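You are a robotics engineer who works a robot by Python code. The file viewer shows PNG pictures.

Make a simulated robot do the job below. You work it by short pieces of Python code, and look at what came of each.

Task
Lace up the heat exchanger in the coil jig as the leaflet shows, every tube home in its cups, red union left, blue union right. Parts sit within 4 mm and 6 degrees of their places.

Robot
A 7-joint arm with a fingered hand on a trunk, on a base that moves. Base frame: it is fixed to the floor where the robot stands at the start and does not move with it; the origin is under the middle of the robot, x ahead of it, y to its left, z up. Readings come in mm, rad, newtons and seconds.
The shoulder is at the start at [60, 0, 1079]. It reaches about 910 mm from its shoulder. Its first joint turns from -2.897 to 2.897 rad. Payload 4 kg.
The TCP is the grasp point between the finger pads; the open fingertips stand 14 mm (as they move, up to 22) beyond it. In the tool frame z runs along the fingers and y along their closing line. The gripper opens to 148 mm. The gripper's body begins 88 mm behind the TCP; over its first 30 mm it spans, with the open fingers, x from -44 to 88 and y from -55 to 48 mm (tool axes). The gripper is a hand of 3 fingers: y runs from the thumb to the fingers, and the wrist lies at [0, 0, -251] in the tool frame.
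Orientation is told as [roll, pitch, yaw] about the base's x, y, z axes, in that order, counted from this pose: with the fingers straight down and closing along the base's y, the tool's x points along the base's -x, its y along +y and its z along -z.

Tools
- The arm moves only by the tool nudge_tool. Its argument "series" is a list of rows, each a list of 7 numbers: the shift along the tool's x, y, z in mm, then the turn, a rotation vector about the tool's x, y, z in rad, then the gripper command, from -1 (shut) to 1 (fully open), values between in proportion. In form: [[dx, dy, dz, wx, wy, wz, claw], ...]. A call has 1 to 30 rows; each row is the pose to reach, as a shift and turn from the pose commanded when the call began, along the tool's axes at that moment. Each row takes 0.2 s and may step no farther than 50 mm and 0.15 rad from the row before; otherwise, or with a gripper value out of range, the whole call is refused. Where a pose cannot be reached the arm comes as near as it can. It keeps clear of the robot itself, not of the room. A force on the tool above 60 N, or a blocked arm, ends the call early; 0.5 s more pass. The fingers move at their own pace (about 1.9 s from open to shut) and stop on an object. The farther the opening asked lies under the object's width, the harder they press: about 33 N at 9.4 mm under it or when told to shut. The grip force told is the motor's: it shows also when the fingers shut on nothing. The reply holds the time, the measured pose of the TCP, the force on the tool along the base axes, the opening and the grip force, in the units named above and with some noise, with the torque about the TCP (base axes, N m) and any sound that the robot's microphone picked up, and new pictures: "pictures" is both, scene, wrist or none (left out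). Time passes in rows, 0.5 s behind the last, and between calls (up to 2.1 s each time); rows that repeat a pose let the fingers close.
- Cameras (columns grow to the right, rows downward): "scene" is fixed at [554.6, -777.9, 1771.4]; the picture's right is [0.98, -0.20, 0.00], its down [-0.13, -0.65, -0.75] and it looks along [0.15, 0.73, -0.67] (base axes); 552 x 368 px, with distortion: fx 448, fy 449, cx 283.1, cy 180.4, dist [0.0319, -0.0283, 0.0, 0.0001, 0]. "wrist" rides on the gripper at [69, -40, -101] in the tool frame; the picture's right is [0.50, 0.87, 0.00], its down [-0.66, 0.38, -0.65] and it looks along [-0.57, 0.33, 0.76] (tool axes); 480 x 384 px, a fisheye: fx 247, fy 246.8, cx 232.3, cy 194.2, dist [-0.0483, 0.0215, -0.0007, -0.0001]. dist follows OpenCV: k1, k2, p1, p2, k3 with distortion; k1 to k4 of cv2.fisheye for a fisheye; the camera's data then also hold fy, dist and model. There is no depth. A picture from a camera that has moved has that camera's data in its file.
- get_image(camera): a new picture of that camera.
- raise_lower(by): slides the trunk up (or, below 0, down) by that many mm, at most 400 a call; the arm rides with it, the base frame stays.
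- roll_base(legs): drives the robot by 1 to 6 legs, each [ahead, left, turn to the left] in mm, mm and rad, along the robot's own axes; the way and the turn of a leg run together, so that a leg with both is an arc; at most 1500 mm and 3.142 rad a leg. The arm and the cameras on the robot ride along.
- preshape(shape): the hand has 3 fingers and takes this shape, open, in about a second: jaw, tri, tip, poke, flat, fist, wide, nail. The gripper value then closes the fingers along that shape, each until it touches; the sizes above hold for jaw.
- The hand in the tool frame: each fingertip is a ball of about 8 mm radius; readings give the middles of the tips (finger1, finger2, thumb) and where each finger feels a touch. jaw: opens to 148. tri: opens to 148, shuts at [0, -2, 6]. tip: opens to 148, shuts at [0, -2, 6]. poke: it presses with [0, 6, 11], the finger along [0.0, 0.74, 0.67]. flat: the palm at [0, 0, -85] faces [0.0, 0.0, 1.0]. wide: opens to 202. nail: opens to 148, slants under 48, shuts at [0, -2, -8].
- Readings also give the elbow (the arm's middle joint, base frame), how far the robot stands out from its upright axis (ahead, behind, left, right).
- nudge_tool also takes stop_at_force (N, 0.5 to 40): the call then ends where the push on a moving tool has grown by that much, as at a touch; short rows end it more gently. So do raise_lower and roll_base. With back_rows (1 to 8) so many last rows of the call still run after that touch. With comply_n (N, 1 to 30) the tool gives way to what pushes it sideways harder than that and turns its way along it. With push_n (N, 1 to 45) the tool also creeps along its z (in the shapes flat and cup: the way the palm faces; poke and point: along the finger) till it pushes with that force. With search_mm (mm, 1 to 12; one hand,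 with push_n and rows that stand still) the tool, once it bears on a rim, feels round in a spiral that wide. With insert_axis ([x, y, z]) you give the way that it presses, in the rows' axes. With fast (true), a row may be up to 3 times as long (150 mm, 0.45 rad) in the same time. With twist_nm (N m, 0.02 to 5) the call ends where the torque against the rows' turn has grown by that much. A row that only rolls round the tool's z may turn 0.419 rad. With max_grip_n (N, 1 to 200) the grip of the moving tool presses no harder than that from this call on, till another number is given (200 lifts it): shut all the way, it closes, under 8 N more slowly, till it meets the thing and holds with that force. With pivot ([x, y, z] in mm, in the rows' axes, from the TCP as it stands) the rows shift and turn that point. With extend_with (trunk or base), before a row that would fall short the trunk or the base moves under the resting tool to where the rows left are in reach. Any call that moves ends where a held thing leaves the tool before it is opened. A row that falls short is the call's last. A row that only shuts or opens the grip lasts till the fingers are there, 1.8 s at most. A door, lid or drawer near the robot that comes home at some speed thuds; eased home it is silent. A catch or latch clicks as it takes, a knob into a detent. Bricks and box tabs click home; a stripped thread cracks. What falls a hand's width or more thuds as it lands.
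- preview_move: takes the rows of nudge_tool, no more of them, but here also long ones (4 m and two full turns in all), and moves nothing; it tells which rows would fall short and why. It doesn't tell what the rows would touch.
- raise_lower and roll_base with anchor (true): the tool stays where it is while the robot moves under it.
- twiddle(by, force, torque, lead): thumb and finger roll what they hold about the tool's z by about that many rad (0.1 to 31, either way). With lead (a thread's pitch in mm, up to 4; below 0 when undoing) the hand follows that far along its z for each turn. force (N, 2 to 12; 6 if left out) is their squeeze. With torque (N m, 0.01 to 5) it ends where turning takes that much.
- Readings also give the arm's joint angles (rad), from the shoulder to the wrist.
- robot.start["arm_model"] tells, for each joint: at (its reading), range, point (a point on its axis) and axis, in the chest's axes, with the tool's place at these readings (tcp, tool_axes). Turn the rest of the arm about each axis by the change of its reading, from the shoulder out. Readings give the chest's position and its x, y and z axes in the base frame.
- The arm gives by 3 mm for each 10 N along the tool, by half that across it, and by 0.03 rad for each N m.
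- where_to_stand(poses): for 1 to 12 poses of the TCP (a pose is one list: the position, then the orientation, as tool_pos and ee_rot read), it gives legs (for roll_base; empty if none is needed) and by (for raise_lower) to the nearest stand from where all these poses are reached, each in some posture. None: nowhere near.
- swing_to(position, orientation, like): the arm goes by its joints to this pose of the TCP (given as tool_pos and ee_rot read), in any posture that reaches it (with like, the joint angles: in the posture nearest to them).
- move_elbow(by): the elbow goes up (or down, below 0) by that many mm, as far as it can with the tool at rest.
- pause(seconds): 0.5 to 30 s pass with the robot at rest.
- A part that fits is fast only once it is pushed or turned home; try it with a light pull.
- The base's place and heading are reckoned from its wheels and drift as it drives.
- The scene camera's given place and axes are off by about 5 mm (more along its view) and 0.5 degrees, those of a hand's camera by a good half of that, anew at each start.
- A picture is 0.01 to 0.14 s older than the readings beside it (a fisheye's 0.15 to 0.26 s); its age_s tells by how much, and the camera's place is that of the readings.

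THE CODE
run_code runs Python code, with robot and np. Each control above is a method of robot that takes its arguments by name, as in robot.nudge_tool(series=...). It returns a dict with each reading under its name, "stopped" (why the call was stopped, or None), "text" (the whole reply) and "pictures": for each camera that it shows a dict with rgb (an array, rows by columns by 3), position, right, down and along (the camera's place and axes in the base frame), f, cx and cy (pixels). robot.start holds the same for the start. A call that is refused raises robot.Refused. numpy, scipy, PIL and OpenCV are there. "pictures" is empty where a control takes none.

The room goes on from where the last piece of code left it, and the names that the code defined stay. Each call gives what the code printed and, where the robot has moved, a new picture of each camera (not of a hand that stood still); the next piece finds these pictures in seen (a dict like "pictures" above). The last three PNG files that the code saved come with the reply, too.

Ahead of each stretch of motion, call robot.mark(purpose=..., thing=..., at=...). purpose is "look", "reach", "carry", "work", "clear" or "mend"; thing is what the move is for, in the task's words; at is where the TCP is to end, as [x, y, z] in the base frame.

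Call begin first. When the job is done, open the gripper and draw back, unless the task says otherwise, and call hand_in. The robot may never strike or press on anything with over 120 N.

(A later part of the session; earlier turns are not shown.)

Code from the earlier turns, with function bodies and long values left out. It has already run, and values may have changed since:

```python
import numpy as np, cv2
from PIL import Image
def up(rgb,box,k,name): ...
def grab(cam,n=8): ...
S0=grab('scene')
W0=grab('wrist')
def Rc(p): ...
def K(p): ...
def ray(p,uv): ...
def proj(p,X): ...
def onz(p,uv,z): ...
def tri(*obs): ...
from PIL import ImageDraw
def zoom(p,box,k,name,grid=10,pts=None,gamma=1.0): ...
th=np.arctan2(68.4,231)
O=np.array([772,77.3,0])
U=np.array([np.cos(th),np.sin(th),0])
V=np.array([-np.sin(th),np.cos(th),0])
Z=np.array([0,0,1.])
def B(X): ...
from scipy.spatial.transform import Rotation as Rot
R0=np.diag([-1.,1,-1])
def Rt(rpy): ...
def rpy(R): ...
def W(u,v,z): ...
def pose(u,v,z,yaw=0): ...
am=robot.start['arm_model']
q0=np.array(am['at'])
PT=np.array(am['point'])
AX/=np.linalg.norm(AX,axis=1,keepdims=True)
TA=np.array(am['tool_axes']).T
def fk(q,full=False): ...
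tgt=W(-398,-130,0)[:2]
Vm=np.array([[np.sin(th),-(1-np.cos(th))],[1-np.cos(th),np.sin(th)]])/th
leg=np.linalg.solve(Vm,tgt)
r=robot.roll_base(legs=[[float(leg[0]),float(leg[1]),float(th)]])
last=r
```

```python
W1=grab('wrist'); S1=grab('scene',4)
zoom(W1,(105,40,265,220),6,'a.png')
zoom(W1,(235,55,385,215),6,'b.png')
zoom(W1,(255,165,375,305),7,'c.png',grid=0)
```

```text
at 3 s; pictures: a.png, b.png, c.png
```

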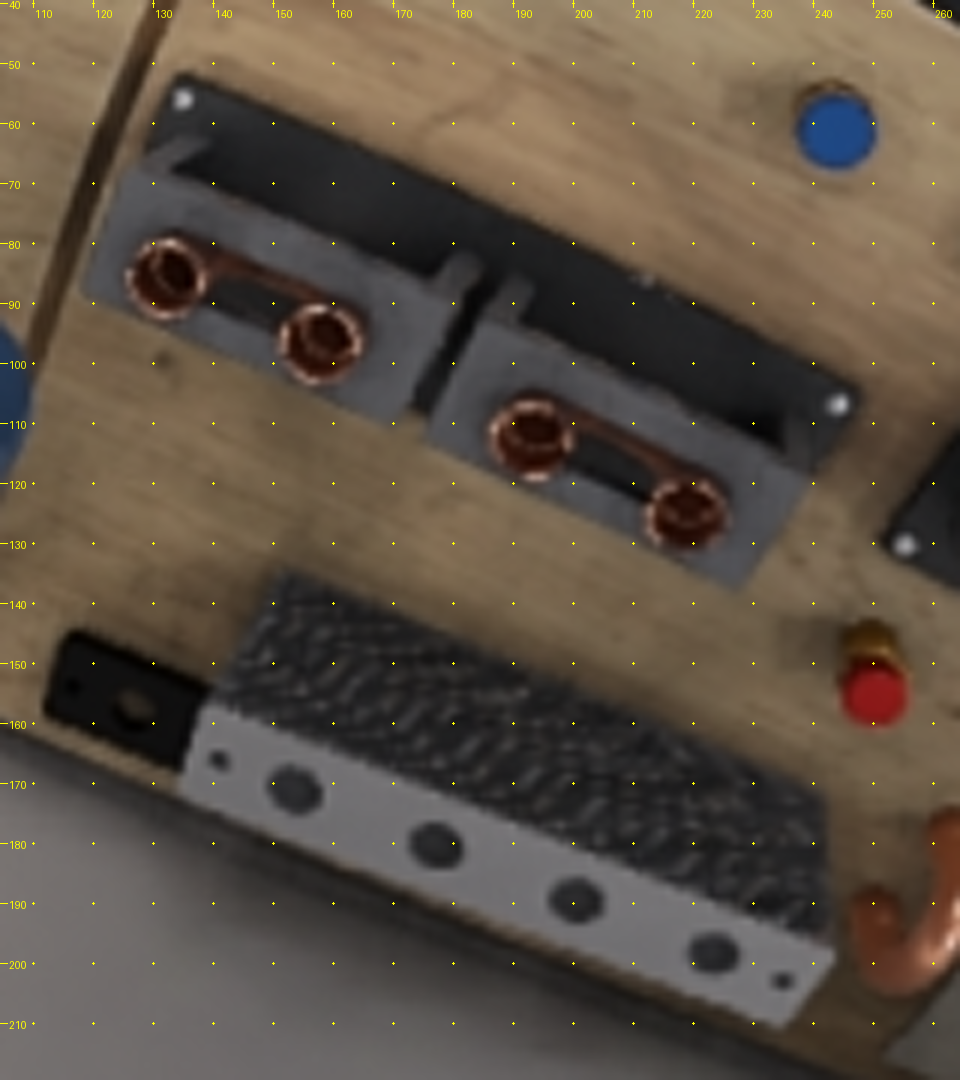

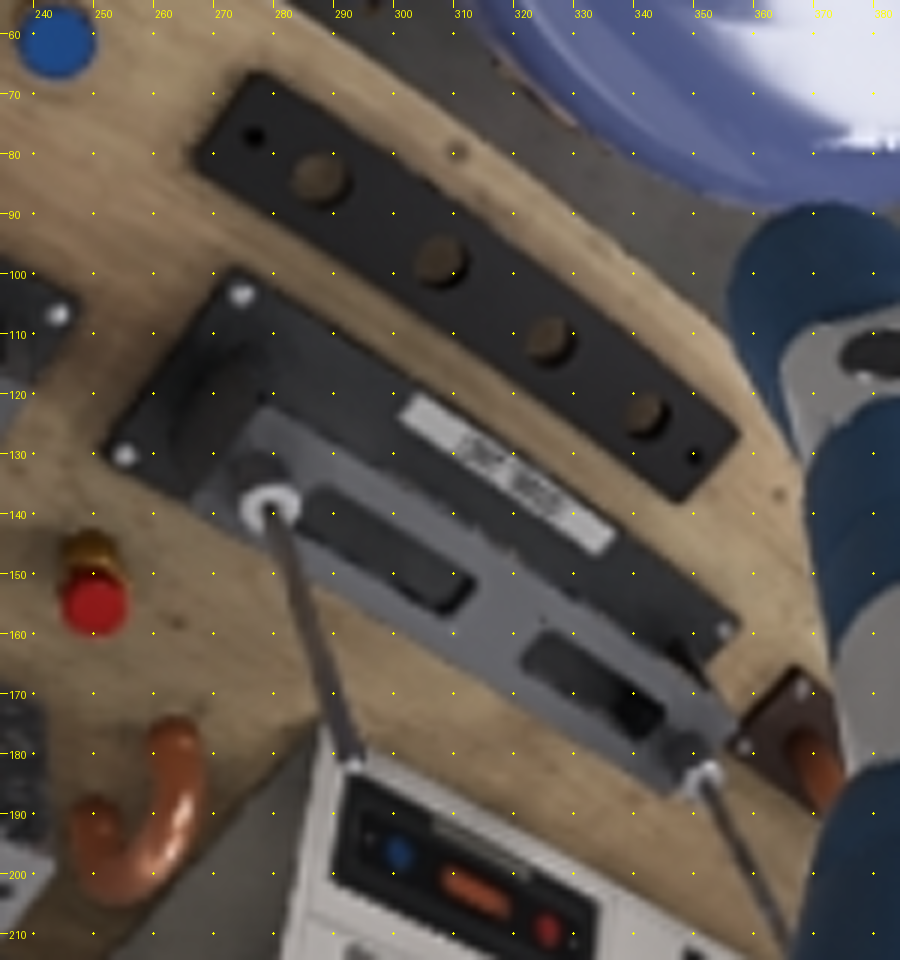

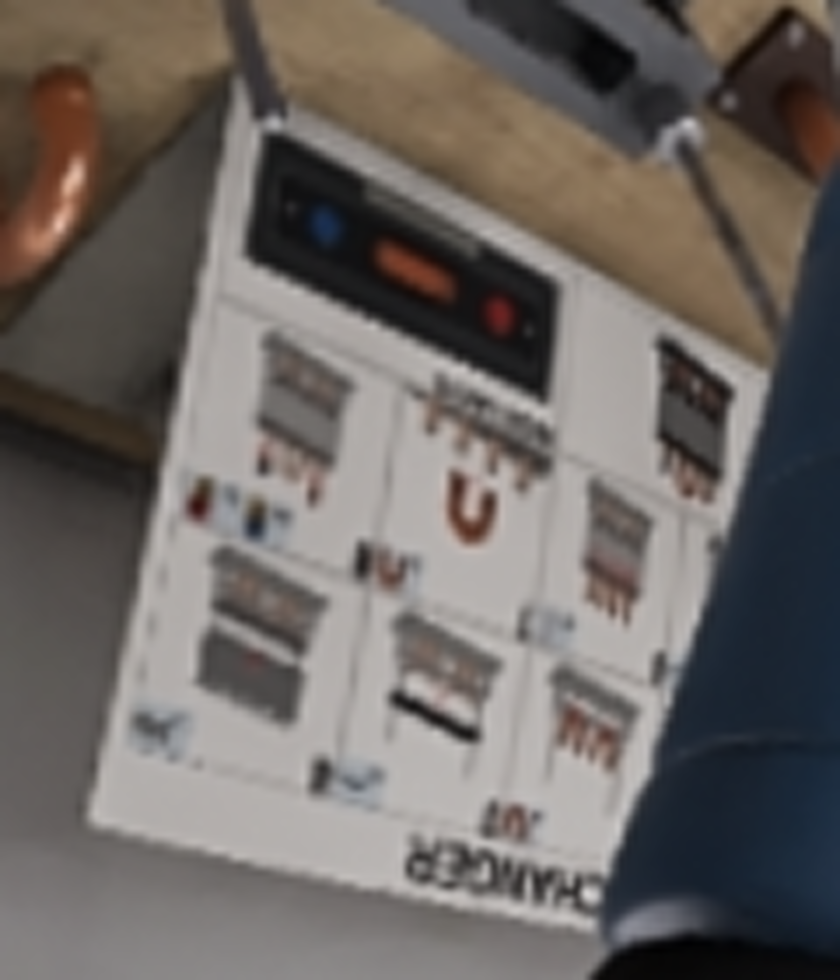

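```python
def Ryaw(a): return Rt([0,0,th+np.radians(a)])
def cur():
    return np.array(last['tool_pos'],float),Rt(last['ee_rot'])
def G(gap): return float(np.clip(gap/74.-1,-1,1))
def curve(pts,rad=40):
    pts=[np.array(p,float) for p in pts]; out=[pts[0]]
    for i in range(1,len(pts)-1):
        a,b,c=pts[i-1],pts[i],pts[i+1]; la=np.linalg.norm(b-a); lc=np.linalg.norm(c-b)
        ri=rad[i-1] if np.ndim(rad) else rad
        p0=b+(a-b)/la*min(ri,la*(0.5 if i>1 else 0.9)); p1=b+(c-b)/lc*min(ri,lc*(0.5 if i<len(pts)-2 else 0.9))
        for t in np.linspace(0,1,12): out.append((1-t)**2*p0+2*t*(1-t)*b+t*t*p1)
    out.append(pts[-1]); out=np.array(out)
    s=np.r_[0,np.cumsum(np.linalg.norm(np.diff(out,axis=0),axis=1))]
    return out,s
def ease(n,a=0.3):
    t=(np.arange(400)+.5)/400; v=np.minimum(1,np.minimum(t,1-t)/a); v=0.15+0.85*v; c=np.r_[0,np.cumsum(v)]; c/=c[-1]
    return np.interp(np.arange(1,n+1)/n,np.linspace(0,1,401),c)
def plan(wps,R=None,gap=None,step=38,rad=40,turn=(0,1),gspan=(0,1),nmin=2):
    """wps in base frame; returns list of (pos,R,claw)"""
    p0,Rs=cur(); R=Rs if R is None else R
    c,s=curve([p0]+list(wps),rad); rv=Rot.from_matrix(Rs.T@R).as_rotvec(); g1=claw if gap is None else G(gap)
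    for n in range(nmin,80):
        f=ease(n); P_=np.stack([np.interp(f*s[-1],s,c[:,k]) for k in range(3)],1)
        ft=np.clip((f-turn[0])/(turn[1]-turn[0]),0,1); fg=np.clip((f-gspan[0])/(gspan[1]-gspan[0]),0,1)
        if np.linalg.norm(np.diff(np.r_[[p0],P_],axis=0),axis=1).max()<=step and np.diff(np.r_[0,ft]).max()*np.linalg.norm(rv)<=0.14: break
    return [(P_[i],Rs@Rot.from_rotvec(rv*ft[i]).as_matrix(),claw+(g1-claw)*fg[i]) for i in range(n)]
def rows(pl):
    p0,Rs=cur()
    return [[float(x) for x in np.r_[Rs.T@(p-p0),Rot.from_matrix(Rs.T@R).as_rotvec(),g]] for p,R,g in pl]
def show(r):
    e=np.degrees(np.array(r['ee_rot'])-[0,0,th]).round(2)
    print('t',r['t'],'stop',r['stopped'],'| uvz',B(r['tool_pos']),'rpy',e,'F',r['wrist_force'],'M',r['moment'],'gap',r['finger_gap'],'grip',r['grip_force'])
    known=('t:','tool_pos','ee_rot','wrist_force','moment','finger_gap','grip_force','shape','elbow','robot x','stands out','chest')
    for l in r['text'].split('\n'):
        if not l.startswith(known): print('   ',l)
LOG=[]
def run(rw,**kw):
    global last,claw
    r=robot.nudge_tool(series=rw,**kw); last=r; claw=rw[-1][6]; LOG.append(r); show(r); return r
def go(wps,R=None,gap=None,step=38,rad=40,turn=(0,1),gspan=(0,1),nmin=2,**kw):
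    return run(rows(plan(wps,R,gap,step,rad,turn,gspan,nmin)),**kw)
def mark(p,t,at): robot.mark(purpose=p,thing=t,at=[float(x) for x in at])
def ortho(p,z,u0,u1,v0,v1,res=4,name=None,grid=10,gamma=1.0,circ=None):
    # picture: up = +u, left = +v
    us=u1-(np.arange(int((u1-u0)*res))+.5)/res; vs=v1-(np.arange(int((v1-v0)*res))+.5)/res
    X=O+us[:,None,None]*U+vs[None,:,None]*V+z*Z
    uv=proj(p,X).astype(np.float32)
    im=cv2.remap(p['rgb'],uv[...,0],uv[...,1],cv2.INTER_CUBIC)
    if name is None: return im,us,vs
    if gamma!=1: im=(255*(im/255.)**gamma).astype(np.uint8)
    I=Image.fromarray(im); D=ImageDraw.Draw(I)
    for v in range(int(np.ceil(v0/grid))*grid,int(v1)+1,grid):
        x=(v1-v)*res
        if (v//grid)%2==0: D.text((x-8,2),str(v),fill=(255,255,0))
        for u in range(int(np.ceil(u0/grid))*grid,int(u1)+1,grid):
            y=(u1-u)*res; D.ellipse([x-1,y-1,x+1,y+1],fill=(255,255,0))
    for u in range(int(np.ceil(u0/grid))*grid,int(u1)+1,grid): D.text((2,(u1-u)*res-5),str(u),fill=(255,255,0))
    for (cu,cv,cr) in (circ or []):
        x=(v1-cv)*res; y=(u1-cu)*res; D.ellipse([x-cr*res,y-cr*res,x+cr*res,y+cr*res],outline=(0,255,0))
    if name!='': I.save(name)
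    return I
claw=1.0
print(B(onz(W1,(218.7,125.3),909)),B(onz(W1,(193,112.7),909)))
mark('reach','first bend with cups',W(38,-243,905))
r=go([W(38,-243,1000)],R=Ryaw(-30),gap=56,step=45)
W2=grab('wrist')
```

```text
[  41.6 -244.8  909. ] [  41.2 -303.8  909. ]
t 5.7 stop None | uvz [  38.1 -242.  1001.8] rpy [  0.11   0.   -29.84] F [0.6, -1.2, 0.4] M [-0.02, -0.02, 0.02] gap 53.4 grip 0.1
    fingertips: [[25.0, 14.9, 4.0], [-24.7, 15.3, 4.1], [0.1, -34.7, 5.4]]
    joint angles: [0.623, 0.227, 0.382, 1.946, -0.098, 0.986, -1.244]
    joints allow a turn about the tool's z of: [4.363, -2.618]
    trunk travel left (down, up): [-514.0, 76.0]
at 6 s; pictures: scene, wrist
```

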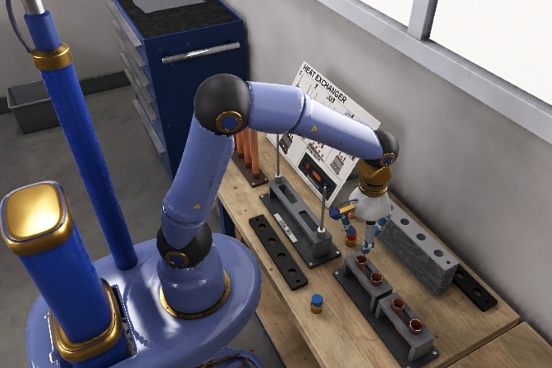

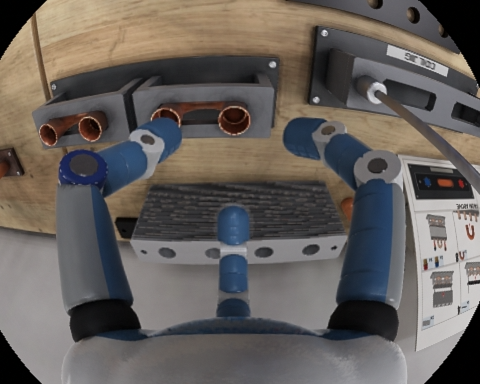

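```python
print(last['text'])
ortho(W2,909,-10,90,-470,-210,4,'a.png')
ortho(W2,891,-60,60,-160,140,4,'b.png')
zoom(W2,(30,0,480,270),3,'c.png',grid=20)
```

```text
t: 5.7
tool_pos: [877.2, -143.9, 1001.8]
ee_rot: [0.002, 0.0, -0.233]
wrist_force: [0.6, -1.2, 0.4]
moment: [-0.02, -0.02, 0.02]
finger_gap: 53.4
grip_force: 0.1
shape: jaw
fingertips: [[25.0, 14.9, 4.0], [-24.7, 15.3, 4.1], [0.1, -34.7, 5.4]]
joint angles: [0.623, 0.227, 0.382, 1.946, -0.098, 0.986, -1.244]
elbow: [588.7, -166.8, 1400.9]
joints allow a turn about the tool's z of: [4.363, -2.618]
trunk travel left (down, up): [-514.0, 76.0]
robot x, y, heading: [424.1, -163.2, 0.289]
stands out: [510.0, 343.0, 330.0, 307.0]
chest position: [423.0, -161.9, 1078.6]
chest axes: [[0.9586, 0.2847, 0.0001], [-0.2847, 0.9586, 0.0], [-0.0001, 0.0, 1.0]]
at 6 s; pictures: a.png, b.png, c.png
```

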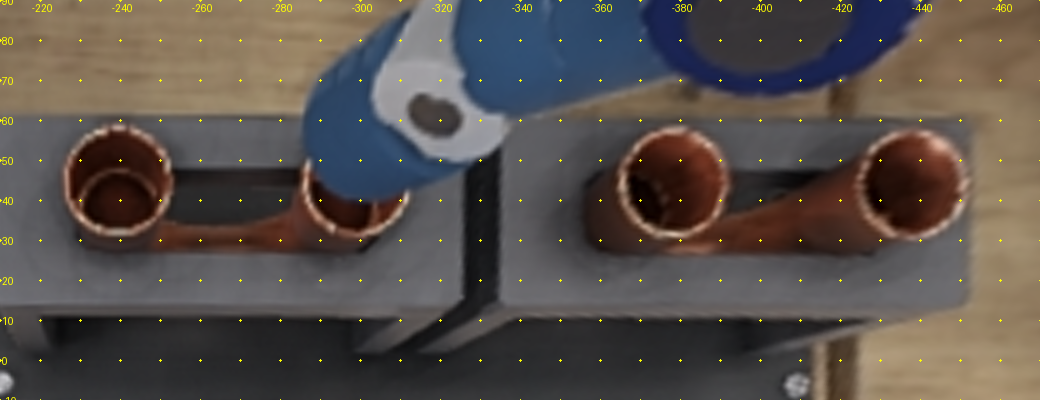

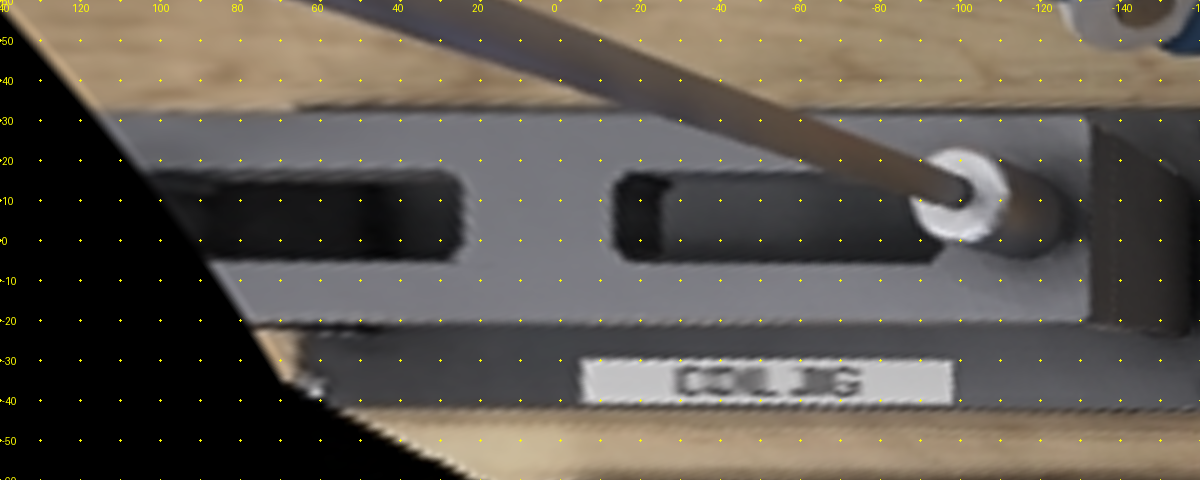

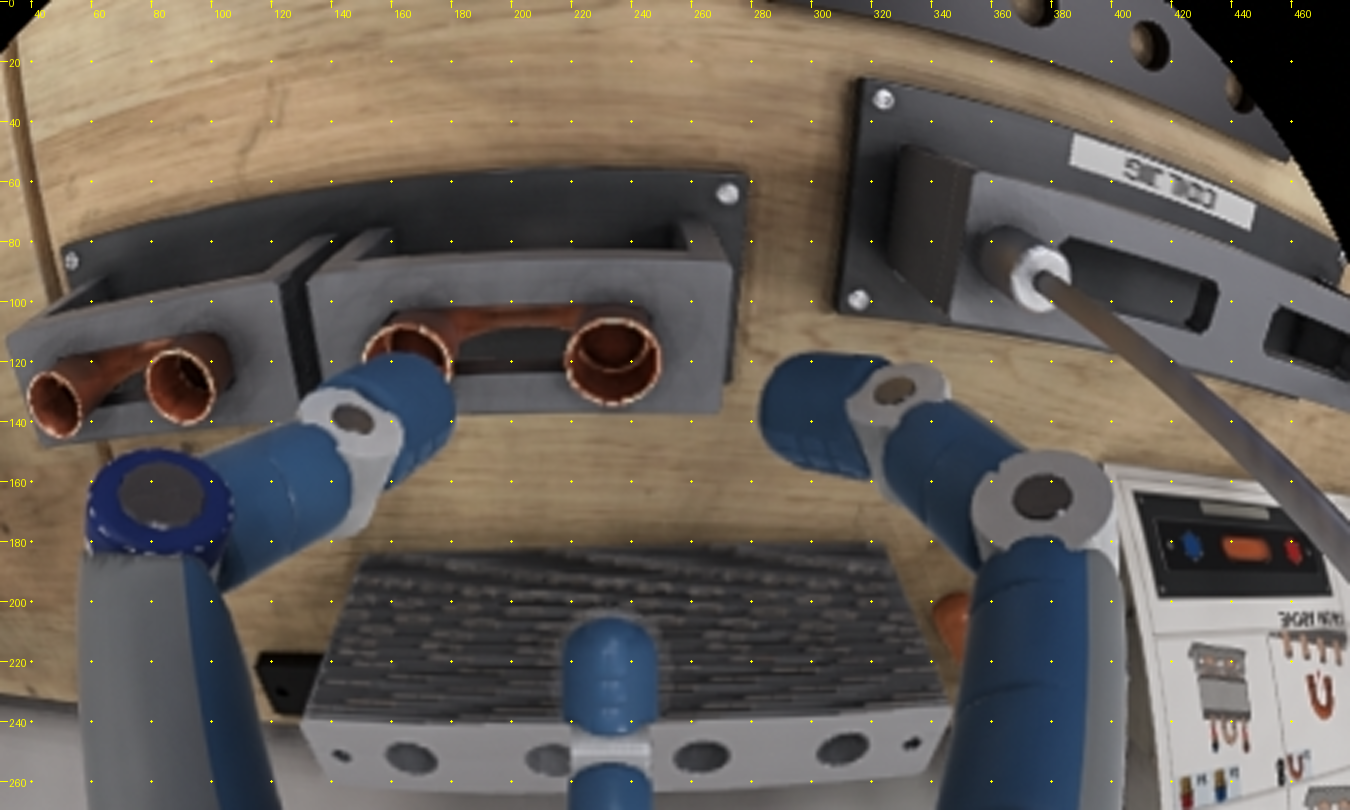

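```python
from scipy.optimize import least_squares, minimize
from scipy.ndimage import map_coordinates, spline_filter
def gray(p,ch=None):
    key='g%s'%str(ch)
    if key not in p:
        a=p['rgb'].astype(float); g=a.mean(2) if ch is None else a@np.array(ch,float)
        p[key]=spline_filter(g,3)
    return p[key]
def samp(p,X,ch=None):
    uv=proj(p,X); return map_coordinates(gray(p,ch),[uv[...,1],uv[...,0]],order=3,prefilter=False,mode='nearest')
def circfit(p,uv,z,r,mode='in_dark',fixr=False,arc=(0,360),ch=None,span=3.0):
    X0=onz(p,uv,z); a=np.radians(np.linspace(arc[0],arc[1],72,endpoint=False)); E=np.cos(a)[:,None]*U+np.sin(a)[:,None]*V
    px=np.linalg.norm(X0-p['position'])/p['f']; d=min(0.7*px,0.6*r)
    def cost(x):
        c=X0+x[0]*U+x[1]*V; rr=r if fixr else r+x[2]
        i=samp(p,c+E*(rr-d),ch); o=samp(p,c+E*(rr+d),ch)
        if mode=='rim':
            m=samp(p,c+E*rr,ch); i=samp(p,c+E*(rr-2*d),ch); o=samp(p,c+E*(rr+2*d),ch); s=m-.5*(i+o)
        elif mode=='in_dark': s=o-i
        elif mode=='in_bright': s=i-o
        else: s=np.abs(i-o)
        return -np.mean(np.sign(s)*np.sqrt(np.abs(s)+2)-np.sign(s)*np.sqrt(2))+(0.02*x[2]**2)
    g=np.linspace(-span,span,7); best=min(([a_,b_,0] for a_ in g for b_ in g),key=cost)
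    res=minimize(cost,best,method='Nelder-Mead',options=dict(initial_simplex=np.array(best)+np.r_[np.zeros((1,3)),np.eye(3)*.6],xatol=.01,fatol=1e-4))
    c=X0+res.x[0]*U+res.x[1]*V
    return proj(p,c),r+res.x[2],-res.fun
VIEWS={'S0':S0,'W0':W0,'W1':W1,'W2':W2}
OBS=[]  # (view,name,uv,sigma)
FE={'jFL':(824,4,'in_bright'),'jFR':(824,4,'in_bright'),'jBR':(824,4,'in_bright'),'hFL':(824,4,'in_bright'),'hFR':(824,4,'in_bright'),'tFR':(824,4,'in_bright'),'tBR':(824,4,'in_bright'),
'f1':(925,11,'in_dark'),'f2':(925,11,'in_dark'),'f3':(925,11,'in_dark'),'f4':(925,11,'in_dark'),'fL':(925,4,'in_dark'),'fR':(925,4,'in_dark'),
'c1':(909,13,'rim'),'c2':(909,13,'rim'),'c3':(909,13,'rim'),'c4':(909,13,'rim'),'colR':(911,10.5,'in_bright'),'colL':(911,10.5,'in_bright')}
def add(view,name,uv,sig=0.25,fit=True,**kw):
    global OBS
    OBS=[o for o in OBS if not(o[0]==view and o[1]==name)]
    if fit:
        z,r,m=FE[name]; uv2,rr,q=circfit(VIEWS[view],uv,z,r,m,**kw); print(view,name,np.round(uv2,2),'d',np.round(uv2-uv,1),'r %.1f q %.1f'%(rr,q))
    else: uv2=np.array(uv,float)
    OBS.append((view,name,uv2,sig))
for n,uv in dict(jFL=(262,195.7),jFR=(310.2,263.5),jBR=(337,251.7),hFL=(336.3,272.5),tFR=(253,183.5),tBR=(265.6,178.7),f1=(389,207),f2=(404.3,221.3),f3=(420.7,236.3),f4=(438,252.7),fL=(381.2,199.7),fR=(447.8,262),c1=(361,258.7),c2=(376,276.7),c3=(398,303),c4=(415.5,324.5),colR=(321,229)).items(): add('S0',n,uv,0.3)
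for n,uv in dict(jFL=(355.3,159.3),jFR=(274.8,103.4),jBR=(255.3,130.2),hFL=(244.3,106.8),hFR=(135,55.8),tFR=(368,169.3),tBR=(358.5,178.7),f1=(223.4,198.2),f2=(200.5,189.5),f3=(177.2,180.3),f4=(153.8,171),fL=(235,202.8),fR=(141,166),c1=(218.7,125.3),c2=(193,112.7),c3=(157.7,96.8),c4=(132.3,85.7),colR=(279.5,139),colL=(351.5,184.3)).items(): add('W1',n,uv)
for n,uv in dict(jFR=(324,32.6),jBR=(315.6,99.3),hFL=(272,64),hFR=(53.3,86.5),f1=(310.5,249),f2=(263.5,251.8),f4=(166.7,252.5),fL=(333.5,247.3),fR=(143.5,251.3),c1=(234,120),c3=(90,128),c4=(47.7,134),colR=(376.3,92)).items(): add('W2',n,uv)
for n,uv in dict(jFL=(270.6,221.7),jFR=(181.3,206.3),hFL=(162.8,212.5),tFR=(289.2,224.2),tBR=(283.8,232.5),f1=(172.3,271.4),f2=(155.8,268.6),f3=(140.3,265.8),f4=(125,262.6)).items(): add('W0',n,uv,0.4)
add('S0','rodL',(277.3,134.3),.6,False); add('S0','rodR',(324.6,186.7),.6,False); add('W0','rodL',(265,290),.8,False); add('W0','rodR',(177.3,279.5),.8,False); add('W1','rodR',(293.5,182),.6,False)
def adj(p,m,e=None,b=None):
    q={k:v for k,v in p.items()}; R=Rc(p)
    pos=p['position']+R.T@m[:3]; R=Rot.from_rotvec(m[3:6]).as_matrix().T@R
    if e is not None: pos=pos+e[:3]; R=R@Rot.from_rotvec(e[3:6]).as_matrix().T
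    if b is not None:
        Rz=Rot.from_rotvec([0,0,b[2]]).as_matrix(); pos=Rz@pos+[b[0],b[1],0]; R=R@Rz.T
    q['position']=pos; q['right'],q['down'],q['along']=R; return q
PTS={}; CAL={}; MW=np.zeros(6); EXTRA=[]
def BA(verbose=True):
    global MW,MS
    names=sorted({o[1] for o in OBS if sum(1 for o2 in OBS if o2[1]==o[1])>=2 or o[1] in PTS}); ob=[o for o in OBS if o[1] in names]
    vs=[v for v in VIEWS if v[0]=='W' and any(o[0]==v for o in ob)]
    X0=np.array([PTS[n] if n in PTS else tri(*[(VIEWS[o[0]],o[2]) for o in ob if o[1]==n])[0] for n in names])
    ix={n:i for i,n in enumerate(names)}; byv={v:[o for o in ob if o[0]==v] for v in VIEWS}
    def cams(x):
        C={v:adj(VIEWS[v],x[6:12]) for v in VIEWS if v[0]=='S'}
        for i,v in enumerate(vs): C[v]=adj(VIEWS[v],x[:6],x[15+6*i:21+6*i],x[12:15] if v=='W0' else None)
        return C
    n0=15+6*len(vs); sg=np.r_[[2.5]*3,[.005]*3,5,5,8,[.009]*3,5,5,.006,np.tile([.4,.4,.4,.001,.001,.001],len(vs))]
    def f(x):
        C=cams(x); X=x[n0:].reshape(-1,3); r=[x[:n0]/sg]
        for v,os in byv.items():
            if os: r.append(((proj(C[v],X[[ix[o[1]] for o in os]])-np.array([o[2] for o in os]))/np.array([o[3] for o in os])[:,None]).ravel())
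        for e in EXTRA: r.append(np.atleast_1d(e({n:X[i] for n,i in ix.items()},x[:6])))
        return np.concatenate(r)
    x0=np.r_[MW,np.zeros(n0-6),X0.ravel()]
    res=least_squares(f,x0,loss='soft_l1',f_scale=1.5,x_scale=np.r_[sg,np.ones(X0.size)])
    x=res.x; MW=x[:6]; MS=x[6:12]; CAL.update(cams(x)); X=x[n0:].reshape(-1,3); sd=np.sqrt(np.diag(np.linalg.pinv(res.jac.T@res.jac)))
    for n,i in ix.items(): PTS[n]=X[i]
    print('wrist',x[:3].round(2),np.degrees(x[3:6]).round(2),'sd',sd[:3].round(2),np.degrees(sd[3:6]).round(2),'scene',x[6:9].round(1),np.degrees(x[9:12]).round(2),'base',x[12:15].round(3))
    for n,i in ix.items():
        if verbose is True or (verbose and n in verbose): print(n,B(X[i]),sd[n0+3*i:n0+3*i+3].round(1),' '.join('%s:%.1f'%(o[0],np.linalg.norm(proj(CAL[o[0]],X[i])-o[2])) for o in ob if o[1]==n))
BA()
```

```text
S0 jFL [261.5  195.97] d [-0.5  0.3] r 3.1 q 9.5
S0 jFR [310.41 263.48] d [ 0.2 -0. ] r 3.5 q 7.7
S0 jBR [337.44 251.95] d [0.4 0.3] r 3.1 q 9.9
S0 hFL [336.43 272.54] d [0.1 0. ] r 3.2 q 8.3
S0 tFR [252.91 183.41] d [-0.1 -0.1] r 4.1 q 7.8
S0 tBR [265.3  178.53] d [-0.3 -0.2] r 3.7 q 6.4
S0 f1 [388.96 207.06] d [-0.   0.1] r 11.0 q 7.3
S0 f2 [404.26 221.3 ] d [-0.  0.] r 11.0 q 7.9
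S0 f3 [420.47 236.45] d [-0.2  0.2] r 11.1 q 7.3
S0 f4 [438.05 252.81] d [0.  0.1] r 10.9 q 7.3
S0 fL [381.23 199.78] d [0.  0.1] r 3.6 q 8.0
S0 fR [447.82 262.06] d [0.  0.1] r 4.0 q 8.2
S0 c1 [361.15 258.51] d [ 0.2 -0.2] r 13.4 q 4.7
S0 c2 [376.03 276.56] d [ 0.  -0.1] r 12.9 q 5.0
S0 c3 [397.86 302.73] d [-0.1 -0.3] r 13.2 q 4.4
S0 c4 [415.94 324.46] d [ 0.4 -0. ] r 12.9 q 6.3
S0 colR [320.86 229.09] d [-0.1  0.1] r 10.1 q 7.4
W1 jFL [355.16 159.5 ] d [-0.1  0.2] r 3.5 q 5.4
W1 jFR [274.98 103.63] d [0.2 0.2] r 3.8 q 7.6
W1 jBR [255.4  130.39] d [0.1 0.2] r 3.8 q 7.6
W1 hFL [244.62 106.95] d [0.3 0.2] r 2.9 q 8.3
W1 hFR [135.16  56.11] d [0.2 0.3] r 3.4 q 8.5
W1 tFR [368.22 169.24] d [ 0.2 -0.1] r 4.2 q 5.2
W1 tBR [358.64 178.99] d [0.1 0.3] r 3.8 q 5.3
W1 f1 [223.48 198.53] d [0.1 0.3] r 10.7 q 5.4
W1 f2 [200.58 189.74] d [0.1 0.2] r 11.3 q 5.4
W1 f3 [177.22 180.59] d [0.  0.3] r 11.2 q 5.8
W1 f4 [153.7  171.31] d [-0.1  0.3] r 11.3 q 5.3
W1 fL [235.04 203.11] d [0.  0.3] r 4.1 q 5.4
W1 fR [141.02 166.12] d [0.  0.1] r 3.9 q 5.6
W1 c1 [219.12 125.99] d [0.4 0.7] r 13.2 q 3.8
W1 c2 [193.01 113.1 ] d [0.  0.4] r 13.0 q 4.5
W1 c3 [157.84  97.1 ] d [0.1 0.3] r 13.1 q 5.5
W1 c4 [132.1   86.09] d [-0.2  0.4] r 13.1 q 5.4
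W1 colR [279.7  139.37] d [0.2 0.4] r 10.5 q 6.0
W1 colL [351.78 184.39] d [0.3 0.1] r 10.0 q 4.1
W2 jFR [324.23  32.73] d [0.2 0.1] r 3.9 q 8.8
W2 jBR [315.75  99.4 ] d [0.1 0.1] r 4.1 q 8.2
W2 hFL [272.27  64.15] d [0.3 0.1] r 3.9 q 8.4
W2 hFR [53.42 86.54] d [0.1 0. ] r 4.1 q 7.2
W2 f1 [310.56 249.44] d [0.1 0.4] r 11.6 q 5.6
W2 f2 [263.42 252.1 ] d [-0.1  0.3] r 11.5 q 5.4
W2 f4 [166.73 252.55] d [0.  0.1] r 11.4 q 5.1
W2 fL [333.6  247.47] d [0.1 0.2] r 3.9 q 6.1
W2 fR [143.45 251.42] d [-0.   0.1] r 4.0 q 5.6
W2 c1 [233.94 120.4 ] d [-0.1  0.4] r 13.0 q 6.6
W2 c3 [ 89.27 128.73] d [-0.7  0.7] r 12.9 q 6.8
W2 c4 [ 47.53 134.73] d [-0.2  0.7] r 12.9 q 6.0
W2 colR [376.97  92.78] d [0.7 0.8] r 10.5 q 6.1
W0 jFL [270.64 221.9 ] d [0.  0.2] r 3.7 q 6.1
W0 jFR [181.17 206.17] d [-0.1 -0.1] r 3.3 q 5.3
W0 hFL [162.72 212.34] d [-0.1 -0.2] r 4.4 q 3.3
W0 tFR [289.11 224.07] d [-0.1 -0.1] r 4.6 q 5.6
W0 tBR [283.43 233.08] d [-0.4  0.6] r 3.8 q 4.6
W0 f1 [172.47 271.66] d [0.2 0.3] r 9.7 q 4.2
W0 f2 [155.77 268.87] d [-0.   0.3] r 11.2 q 4.7
W0 f3 [140.26 265.87] d [-0.   0.1] r 10.5 q 4.0
W0 f4 [124.76 262.79] d [-0.2  0.2] r 11.2 q 4.3
wrist [-1.4   2.31  2.42] [-0.3  -0.07 -0.11] sd [1.92 2.45 2.79] [0.16 0.18 0.23] scene [ 1.8  0.7 -6.9] [ 0.42  0.21 -0.4 ] base [-3.265e+00  5.760e-01  1.000e-03]
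c1 [  49.  -241.5  909.1] [2.2 1.9 3.5] S0:0.1 W1:0.3 W2:0.1
c2 [  49.2 -301.4  908.6] [2.3 2.  3.8] S0:0.1 W1:0.1
c3 [  49.1 -381.3  908.4] [2.1 1.8 3.2] S0:0.1 W1:0.2 W2:0.1
c4 [  49.  -441.5  908.2] [2.1 1.7 3.2] S0:0.1 W1:0.2 W2:0.1
colR [   9.4 -117.7  914.3] [2.4 2.6 3.9] S0:0.0 W1:0.1 W2:0.0
f1 [ 206.3 -144.2  927.8] [2.6 2.4 3.6] S0:0.1 W1:0.1 W2:0.1 W0:0.5
f2 [ 208.8 -204.3  927.7] [2.5 2.2 3.5] S0:0.1 W1:0.1 W2:0.1 W0:0.1
f3 [ 211.2 -264.1  927.4] [2.5 2.2 3.8] S0:0.1 W1:0.1 W0:0.1
f4 [ 213.2 -324.2  927.9] [2.3 2.  3.3] S0:0.1 W1:0.1 W2:0.0 W0:0.1
fL [ 204.8 -112.5  928.1] [2.7 2.7 3.7] S0:0.0 W1:0.0 W2:0.0
fR [ 214.1 -356.3  927.7] [2.2 2.  3.3] S0:0.0 W1:0.0 W2:0.0
hFL [  13.5 -199.   825. ] [2.3 2.1 3.7] S0:0.1 W1:0.4 W2:0.2 W0:0.8
hFR [  12.5 -482.6  828. ] [2.2 2.  3.5] W1:0.1 W2:0.1
jBR [  52.6 -143.1  826. ] [2.5 2.6 4.6] S0:0.1 W1:0.2 W2:0.1
jFL [-31.6 150.9 825.5] [3.2 3.8 4.6] S0:0.5 W1:0.2 W0:0.4
jFR [ -31.7 -142.6  825.5] [2.4 2.2 3.6] S0:0.0 W1:0.2 W2:0.1 W0:0.3
rodL [   9.1  126.1 1059.5] [3.6 4.8 4.6] S0:0.0 W0:0.1
rodR [   8.5 -118.  1061.6] [2.6 2.9 4. ] S0:0.4 W0:0.3 W1:0.2
tBR [ 10.8 213.6 829.5] [3.4 4.2 4.8] S0:0.2 W1:0.2 W0:0.2
tFR [-32.1 218.  824.3] [3.4 4.2 4.8] S0:0.3 W1:0.2 W0:0.2
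at 6 s; pictures: none, as the robot has not moved
```

```python
pc,Rcur=cur()
CT=dict(W2); CT['position']=np.array([69.28,-40,-101.]); Rw=Rc(W2)@Rcur
print(Rcur.T@(W2['position']-pc),Rw.round(4))
print(Rt(robot.start['ee_rot']).T@(W0['position']-robot.start['tool_pos']),(Rc(W0)@Rt(robot.start['ee_rot'])).round(4))
CT['right'],CT['down'],CT['along']=Rw
CT={k:v for k,v in CT.items() if not k.startswith('g')}
def ball(p,c,r,n=40):
    d=c-p['position']; L=np.linalg.norm(d); d=d/L; a=np.cross(d,[0.3,0.2,1]); a/=np.linalg.norm(a); b=np.cross(d,a); t=np.linspace(0,2*np.pi,n,endpoint=False); s=r/L
    return proj(p,p['position']+L*(np.sqrt(1-s*s)*d+s*(np.cos(t)[:,None]*a+np.sin(t)[:,None]*b)))
t2=np.array(last['fingertips']); t1=np.array(robot.start['fingertips'])
zoom(W2,(125,100,345,260),6,'a.png',pts=np.concatenate([ball(CT,c,8) for c in t2]))
zoom(W1,(50,75,420,290),3,'b.png',pts=np.concatenate([ball(CT,c,8) for c in t1]))
```

```text
[ 67.8886725  -38.11107227 -99.77642165] [[ 5.012e-01  8.653e-01  7.000e-04]
 [-6.538e-01  3.792e-01 -6.548e-01]
 [-5.669e-01  3.277e-01  7.558e-01]]
[  69.04113106  -40.53107971 -100.53100915] [[ 0.4991  0.8665  0.0017]
 [-0.6542  0.3781 -0.655 ]
 [-0.5682  0.3258  0.7556]]
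at 6 s; pictures: a.png, b.png
```

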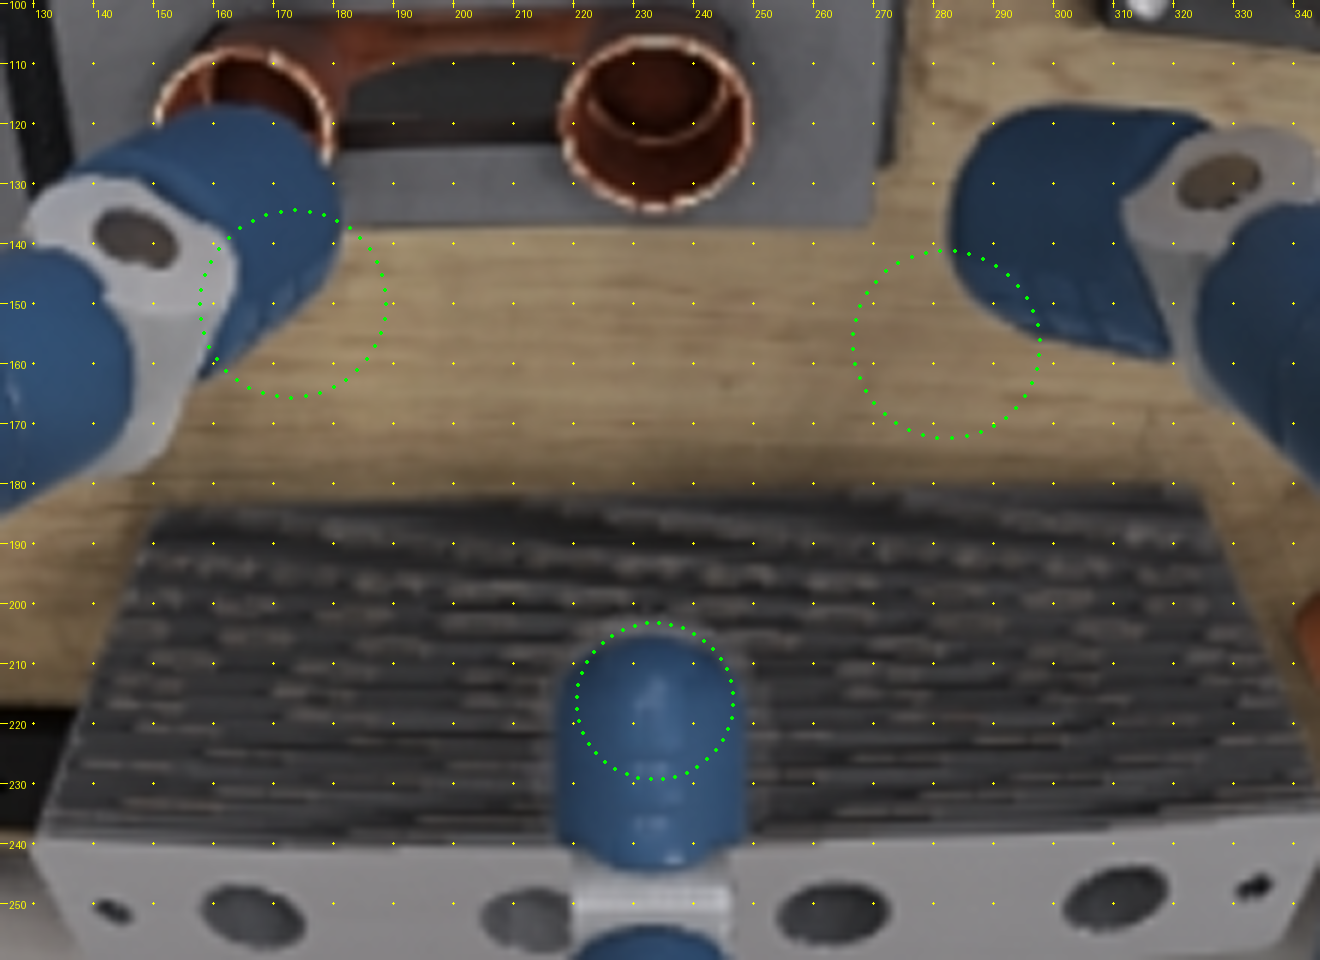

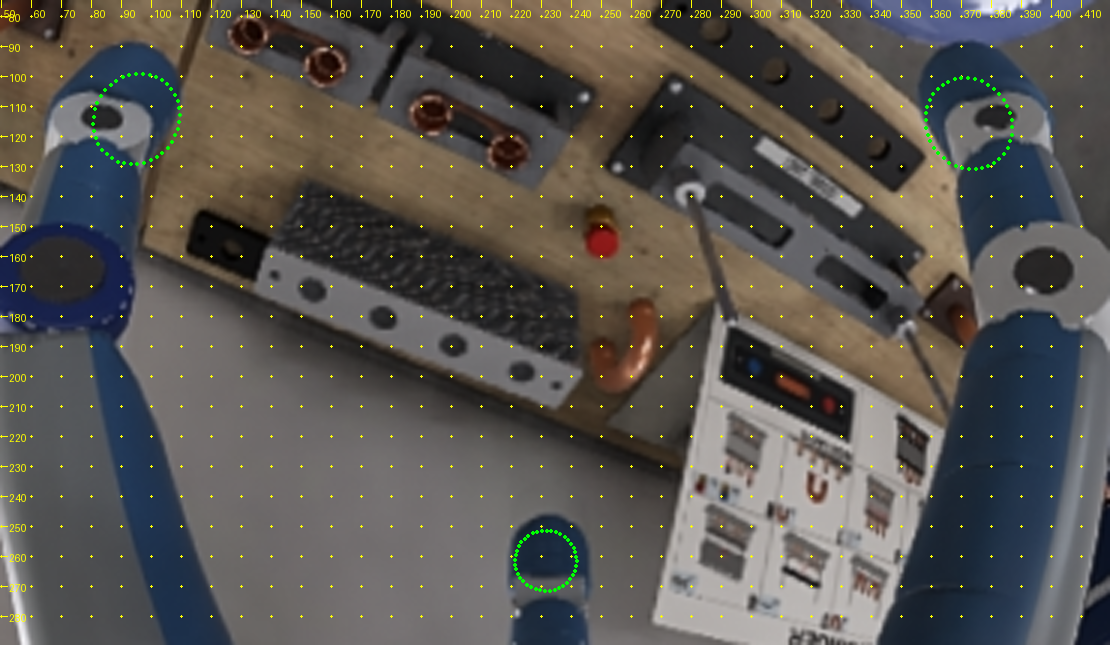

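```python
r=robot.pause(seconds=0.5); last=r; show(r)
W2b=grab('wrist',3)
pc,Rcur=cur()
print(Rcur.T@(W2b['position']-pc),(Rc(W2b)@Rcur).round(4), W2b['position']-W2['position'])
CT['position']=np.array([69.28,-40,-100.7]); 
t2=np.array(last['fingertips'])
zoom(W2b,(125,100,345,260),6,'a.png',pts=np.concatenate([ball(CT,c,8) for c in t2]))
```

```text
t 6.2 stop None | uvz [  38.3 -242.  1001.9] rpy [  0.17  -0.11 -29.84] F [-0.4, 0.4, -0.3] M [0.03, 0.02, -0.01] gap 54.3 grip 0.1
    mean force: [0.52, 0.1, -0.04]
    fingertips: [[30.8, 16.8, 6.2], [-31.1, 16.9, 5.9], [0.5, -35.3, 6.0]]
    joint angles: [0.623, 0.225, 0.382, 1.948, -0.096, 0.986, -1.246]
    trunk travel left (down, up): [-514.0, 76.0]
[ 67.86084238 -38.1546457  -99.85083416] [[ 5.015e-01  8.651e-01  6.000e-04]
 [-6.543e-01  3.797e-01 -6.540e-01]
 [-5.660e-01  3.276e-01  7.565e-01]] [-2.27373675e-13 -1.00000000e-01  0.00000000e+00]
at 6 s; pictures: scene, wrist, a.png
```

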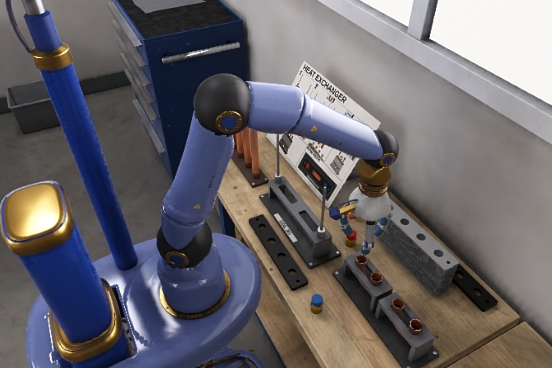

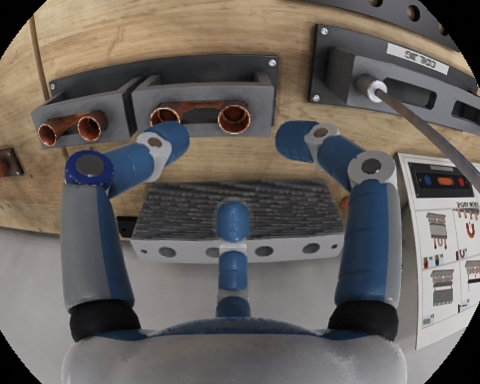

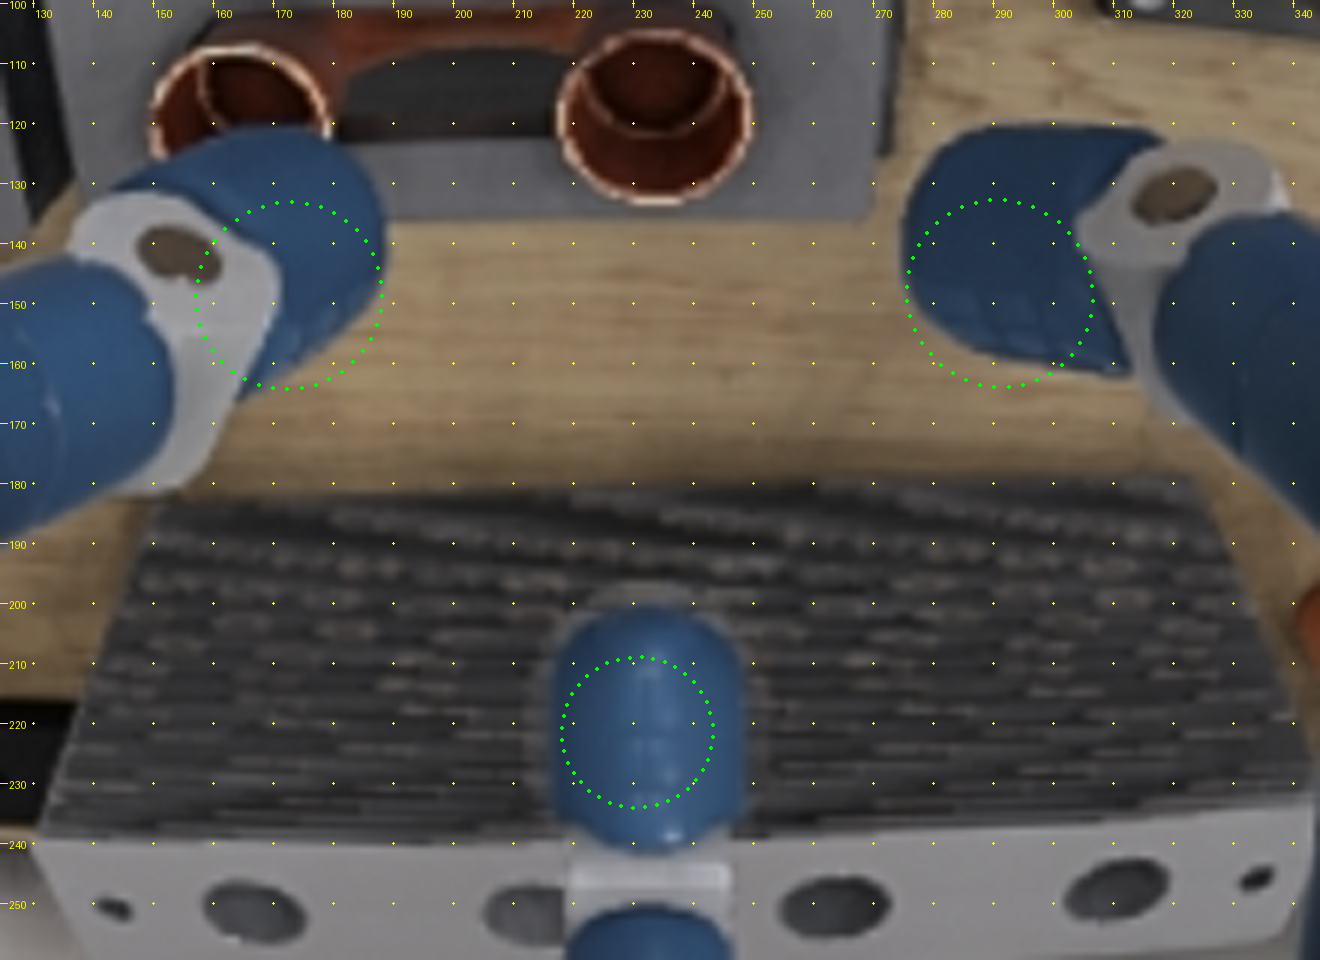

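```python
print(Rt([0,-0.001,0.288]).T@(W1['position']-np.array([767.5,-222.2,1270.5])))
print(last['tool_pos'],last['ee_rot'],W2b['position'],seen['wrist']['position'],LOG[0]['pictures'].keys() if LOG[0]['pictures'] else None)
pq,Rq=fk(np.array(last['joint angles'])); Cx=np.array(last['chest axes']).T
print('fk',Cx@pq+last['chest position'],rpy(Cx@Rq))
pq,Rq=fk(np.array(robot.start['joint angles'])); print('fk0',pq+robot.start['chest position'],robot.start['tool_pos'])
old=[o for o in OBS if o[0]=='W2']; VIEWS['W2']=W2=W2b
for o in old: add('W2',o[1],o[2]+[0,-1])
BA()
```

```text
[  67.85163932  -40.67456328 -100.06790166]
[877.4, -143.9, 1001.9] [0.003, -0.002, -0.233] [ 802.3 -165.6 1101.5] [ 802.3 -165.6 1101.5] None
fk [ 876.20388379 -142.89212311 1000.58964166] [ 0.0031987   0.00072625 -0.23273655]
fk0 [ 311.04353357 -155.54335197 1270.77723586] [313.7, -154.2, 1271.4]
W2 jFR [323.94  30.72] d [-0.3 -1. ] r 4.0 q 8.8
W2 jBR [315.78  97.77] d [ 0.  -0.6] r 4.2 q 7.9
W2 hFL [272.12  62.51] d [-0.1 -0.6] r 3.9 q 8.8
W2 hFR [52.29 86.14] d [-1.1  0.6] r 4.0 q 7.4
W2 f1 [310.8  248.04] d [ 0.2 -0.4] r 11.4 q 5.5
W2 f2 [263.78 250.89] d [ 0.4 -0.2] r 11.3 q 5.4
W2 f4 [166.9  251.83] d [0.2 0.3] r 11.3 q 5.0
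W2 fL [334.04 246.01] d [ 0.4 -0.5] r 3.9 q 6.0
W2 fR [143.74 251.03] d [0.3 0.6] r 3.8 q 5.4
W2 c1 [233.67 119.41] d [-0.3  0. ] r 13.1 q 6.5
W2 c3 [ 88.35 128.52] d [-0.9  0.8] r 13.0 q 6.1
W2 c4 [ 46.61 134.81] d [-0.9  1.1] r 13.0 q 5.6
W2 colR [377.18  91.15] d [ 0.2 -0.6] r 10.6 q 6.5
wrist [-1.79  1.75  2.35] [-0.26  0.03  0.07] sd [1.95 2.29 2.72] [0.15 0.17 0.22] scene [ 3.5 -0.8 -5.8] [ 0.34  0.09 -0.21] base [-1.73  -0.671  0.002]
c1 [  47.2 -241.6  910. ] [2.1 1.9 3.4] S0:0.1 W1:0.3 W2:0.1
c2 [  47.3 -301.3  909.2] [2.2 2.  3.7] S0:0.1 W1:0.1
c3 [  47.3 -381.   909.2] [1.9 1.8 3.1] S0:0.1 W1:0.0 W2:0.0
c4 [  47.2 -441.1  908.9] [1.9 1.7 3.1] S0:0.0 W1:0.0 W2:0.0
colR [   7.5 -118.4  915.5] [2.2 2.6 3.8] S0:0.1 W1:0.1 W2:0.1
f1 [ 205.  -144.2  926.8] [2.5 2.4 3.5] S0:0.1 W1:0.1 W0:0.4 W2:0.1
f2 [ 207.3 -204.2  926.8] [2.4 2.2 3.4] S0:0.0 W1:0.2 W0:0.2 W2:0.1
f3 [ 209.3 -264.2  927.1] [2.4 2.2 3.7] S0:0.1 W1:0.1 W0:0.2
f4 [ 211.4 -324.1  927.2] [2.2 2.  3.2] S0:0.0 W1:0.1 W0:0.1 W2:0.0
fL [ 203.8 -112.1  926.8] [2.6 2.7 3.6] S0:0.1 W1:0.1 W2:0.0
fR [ 212.5 -356.   927.1] [2.1 2.  3.2] S0:0.0 W1:0.2 W2:0.1
hFL [  11.2 -199.   826.2] [2.1 2.1 3.6] S0:0.1 W1:0.3 W0:0.7 W2:0.1
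hFR [  10.3 -481.7  829.5] [2.1 2.  3.4] W1:0.1 W2:0.1
jBR [  50.1 -143.6  827.5] [2.3 2.6 4.6] S0:0.2 W1:0.2 W2:0.1
jFL [-33.4 149.7 827.3] [3.  3.7 4.5] S0:0.5 W1:0.2 W0:0.4
jFR [ -34.1 -143.2  827.4] [2.2 2.2 3.5] S0:0.0 W1:0.1 W0:0.1 W2:0.0
rodL [   8.   124.6 1060.3] [3.5 4.7 4.5] S0:0.0 W0:0.0
rodR [   7.2 -118.6 1062. ] [2.5 2.9 4. ] S0:0.5 W0:0.5 W1:0.2
tBR [  8.9 212.2 831.4] [3.2 4.2 4.6] S0:0.2 W1:0.2 W0:0.2
tFR [-33.9 216.5 826.3] [3.2 4.2 4.7] S0:0.3 W1:0.2 W0:0.2
at 6 s; pictures: none, as the robot has not moved
```

```python
zoom(W2,(120,65,290,150),7,'a.png')
zoom(W2,(330,45,480,150),7,'b.png')
zoom(S0,(260,165,400,300),7,'c.png')
```

```text
at 6 s; pictures: a.png, b.png, c.png
```

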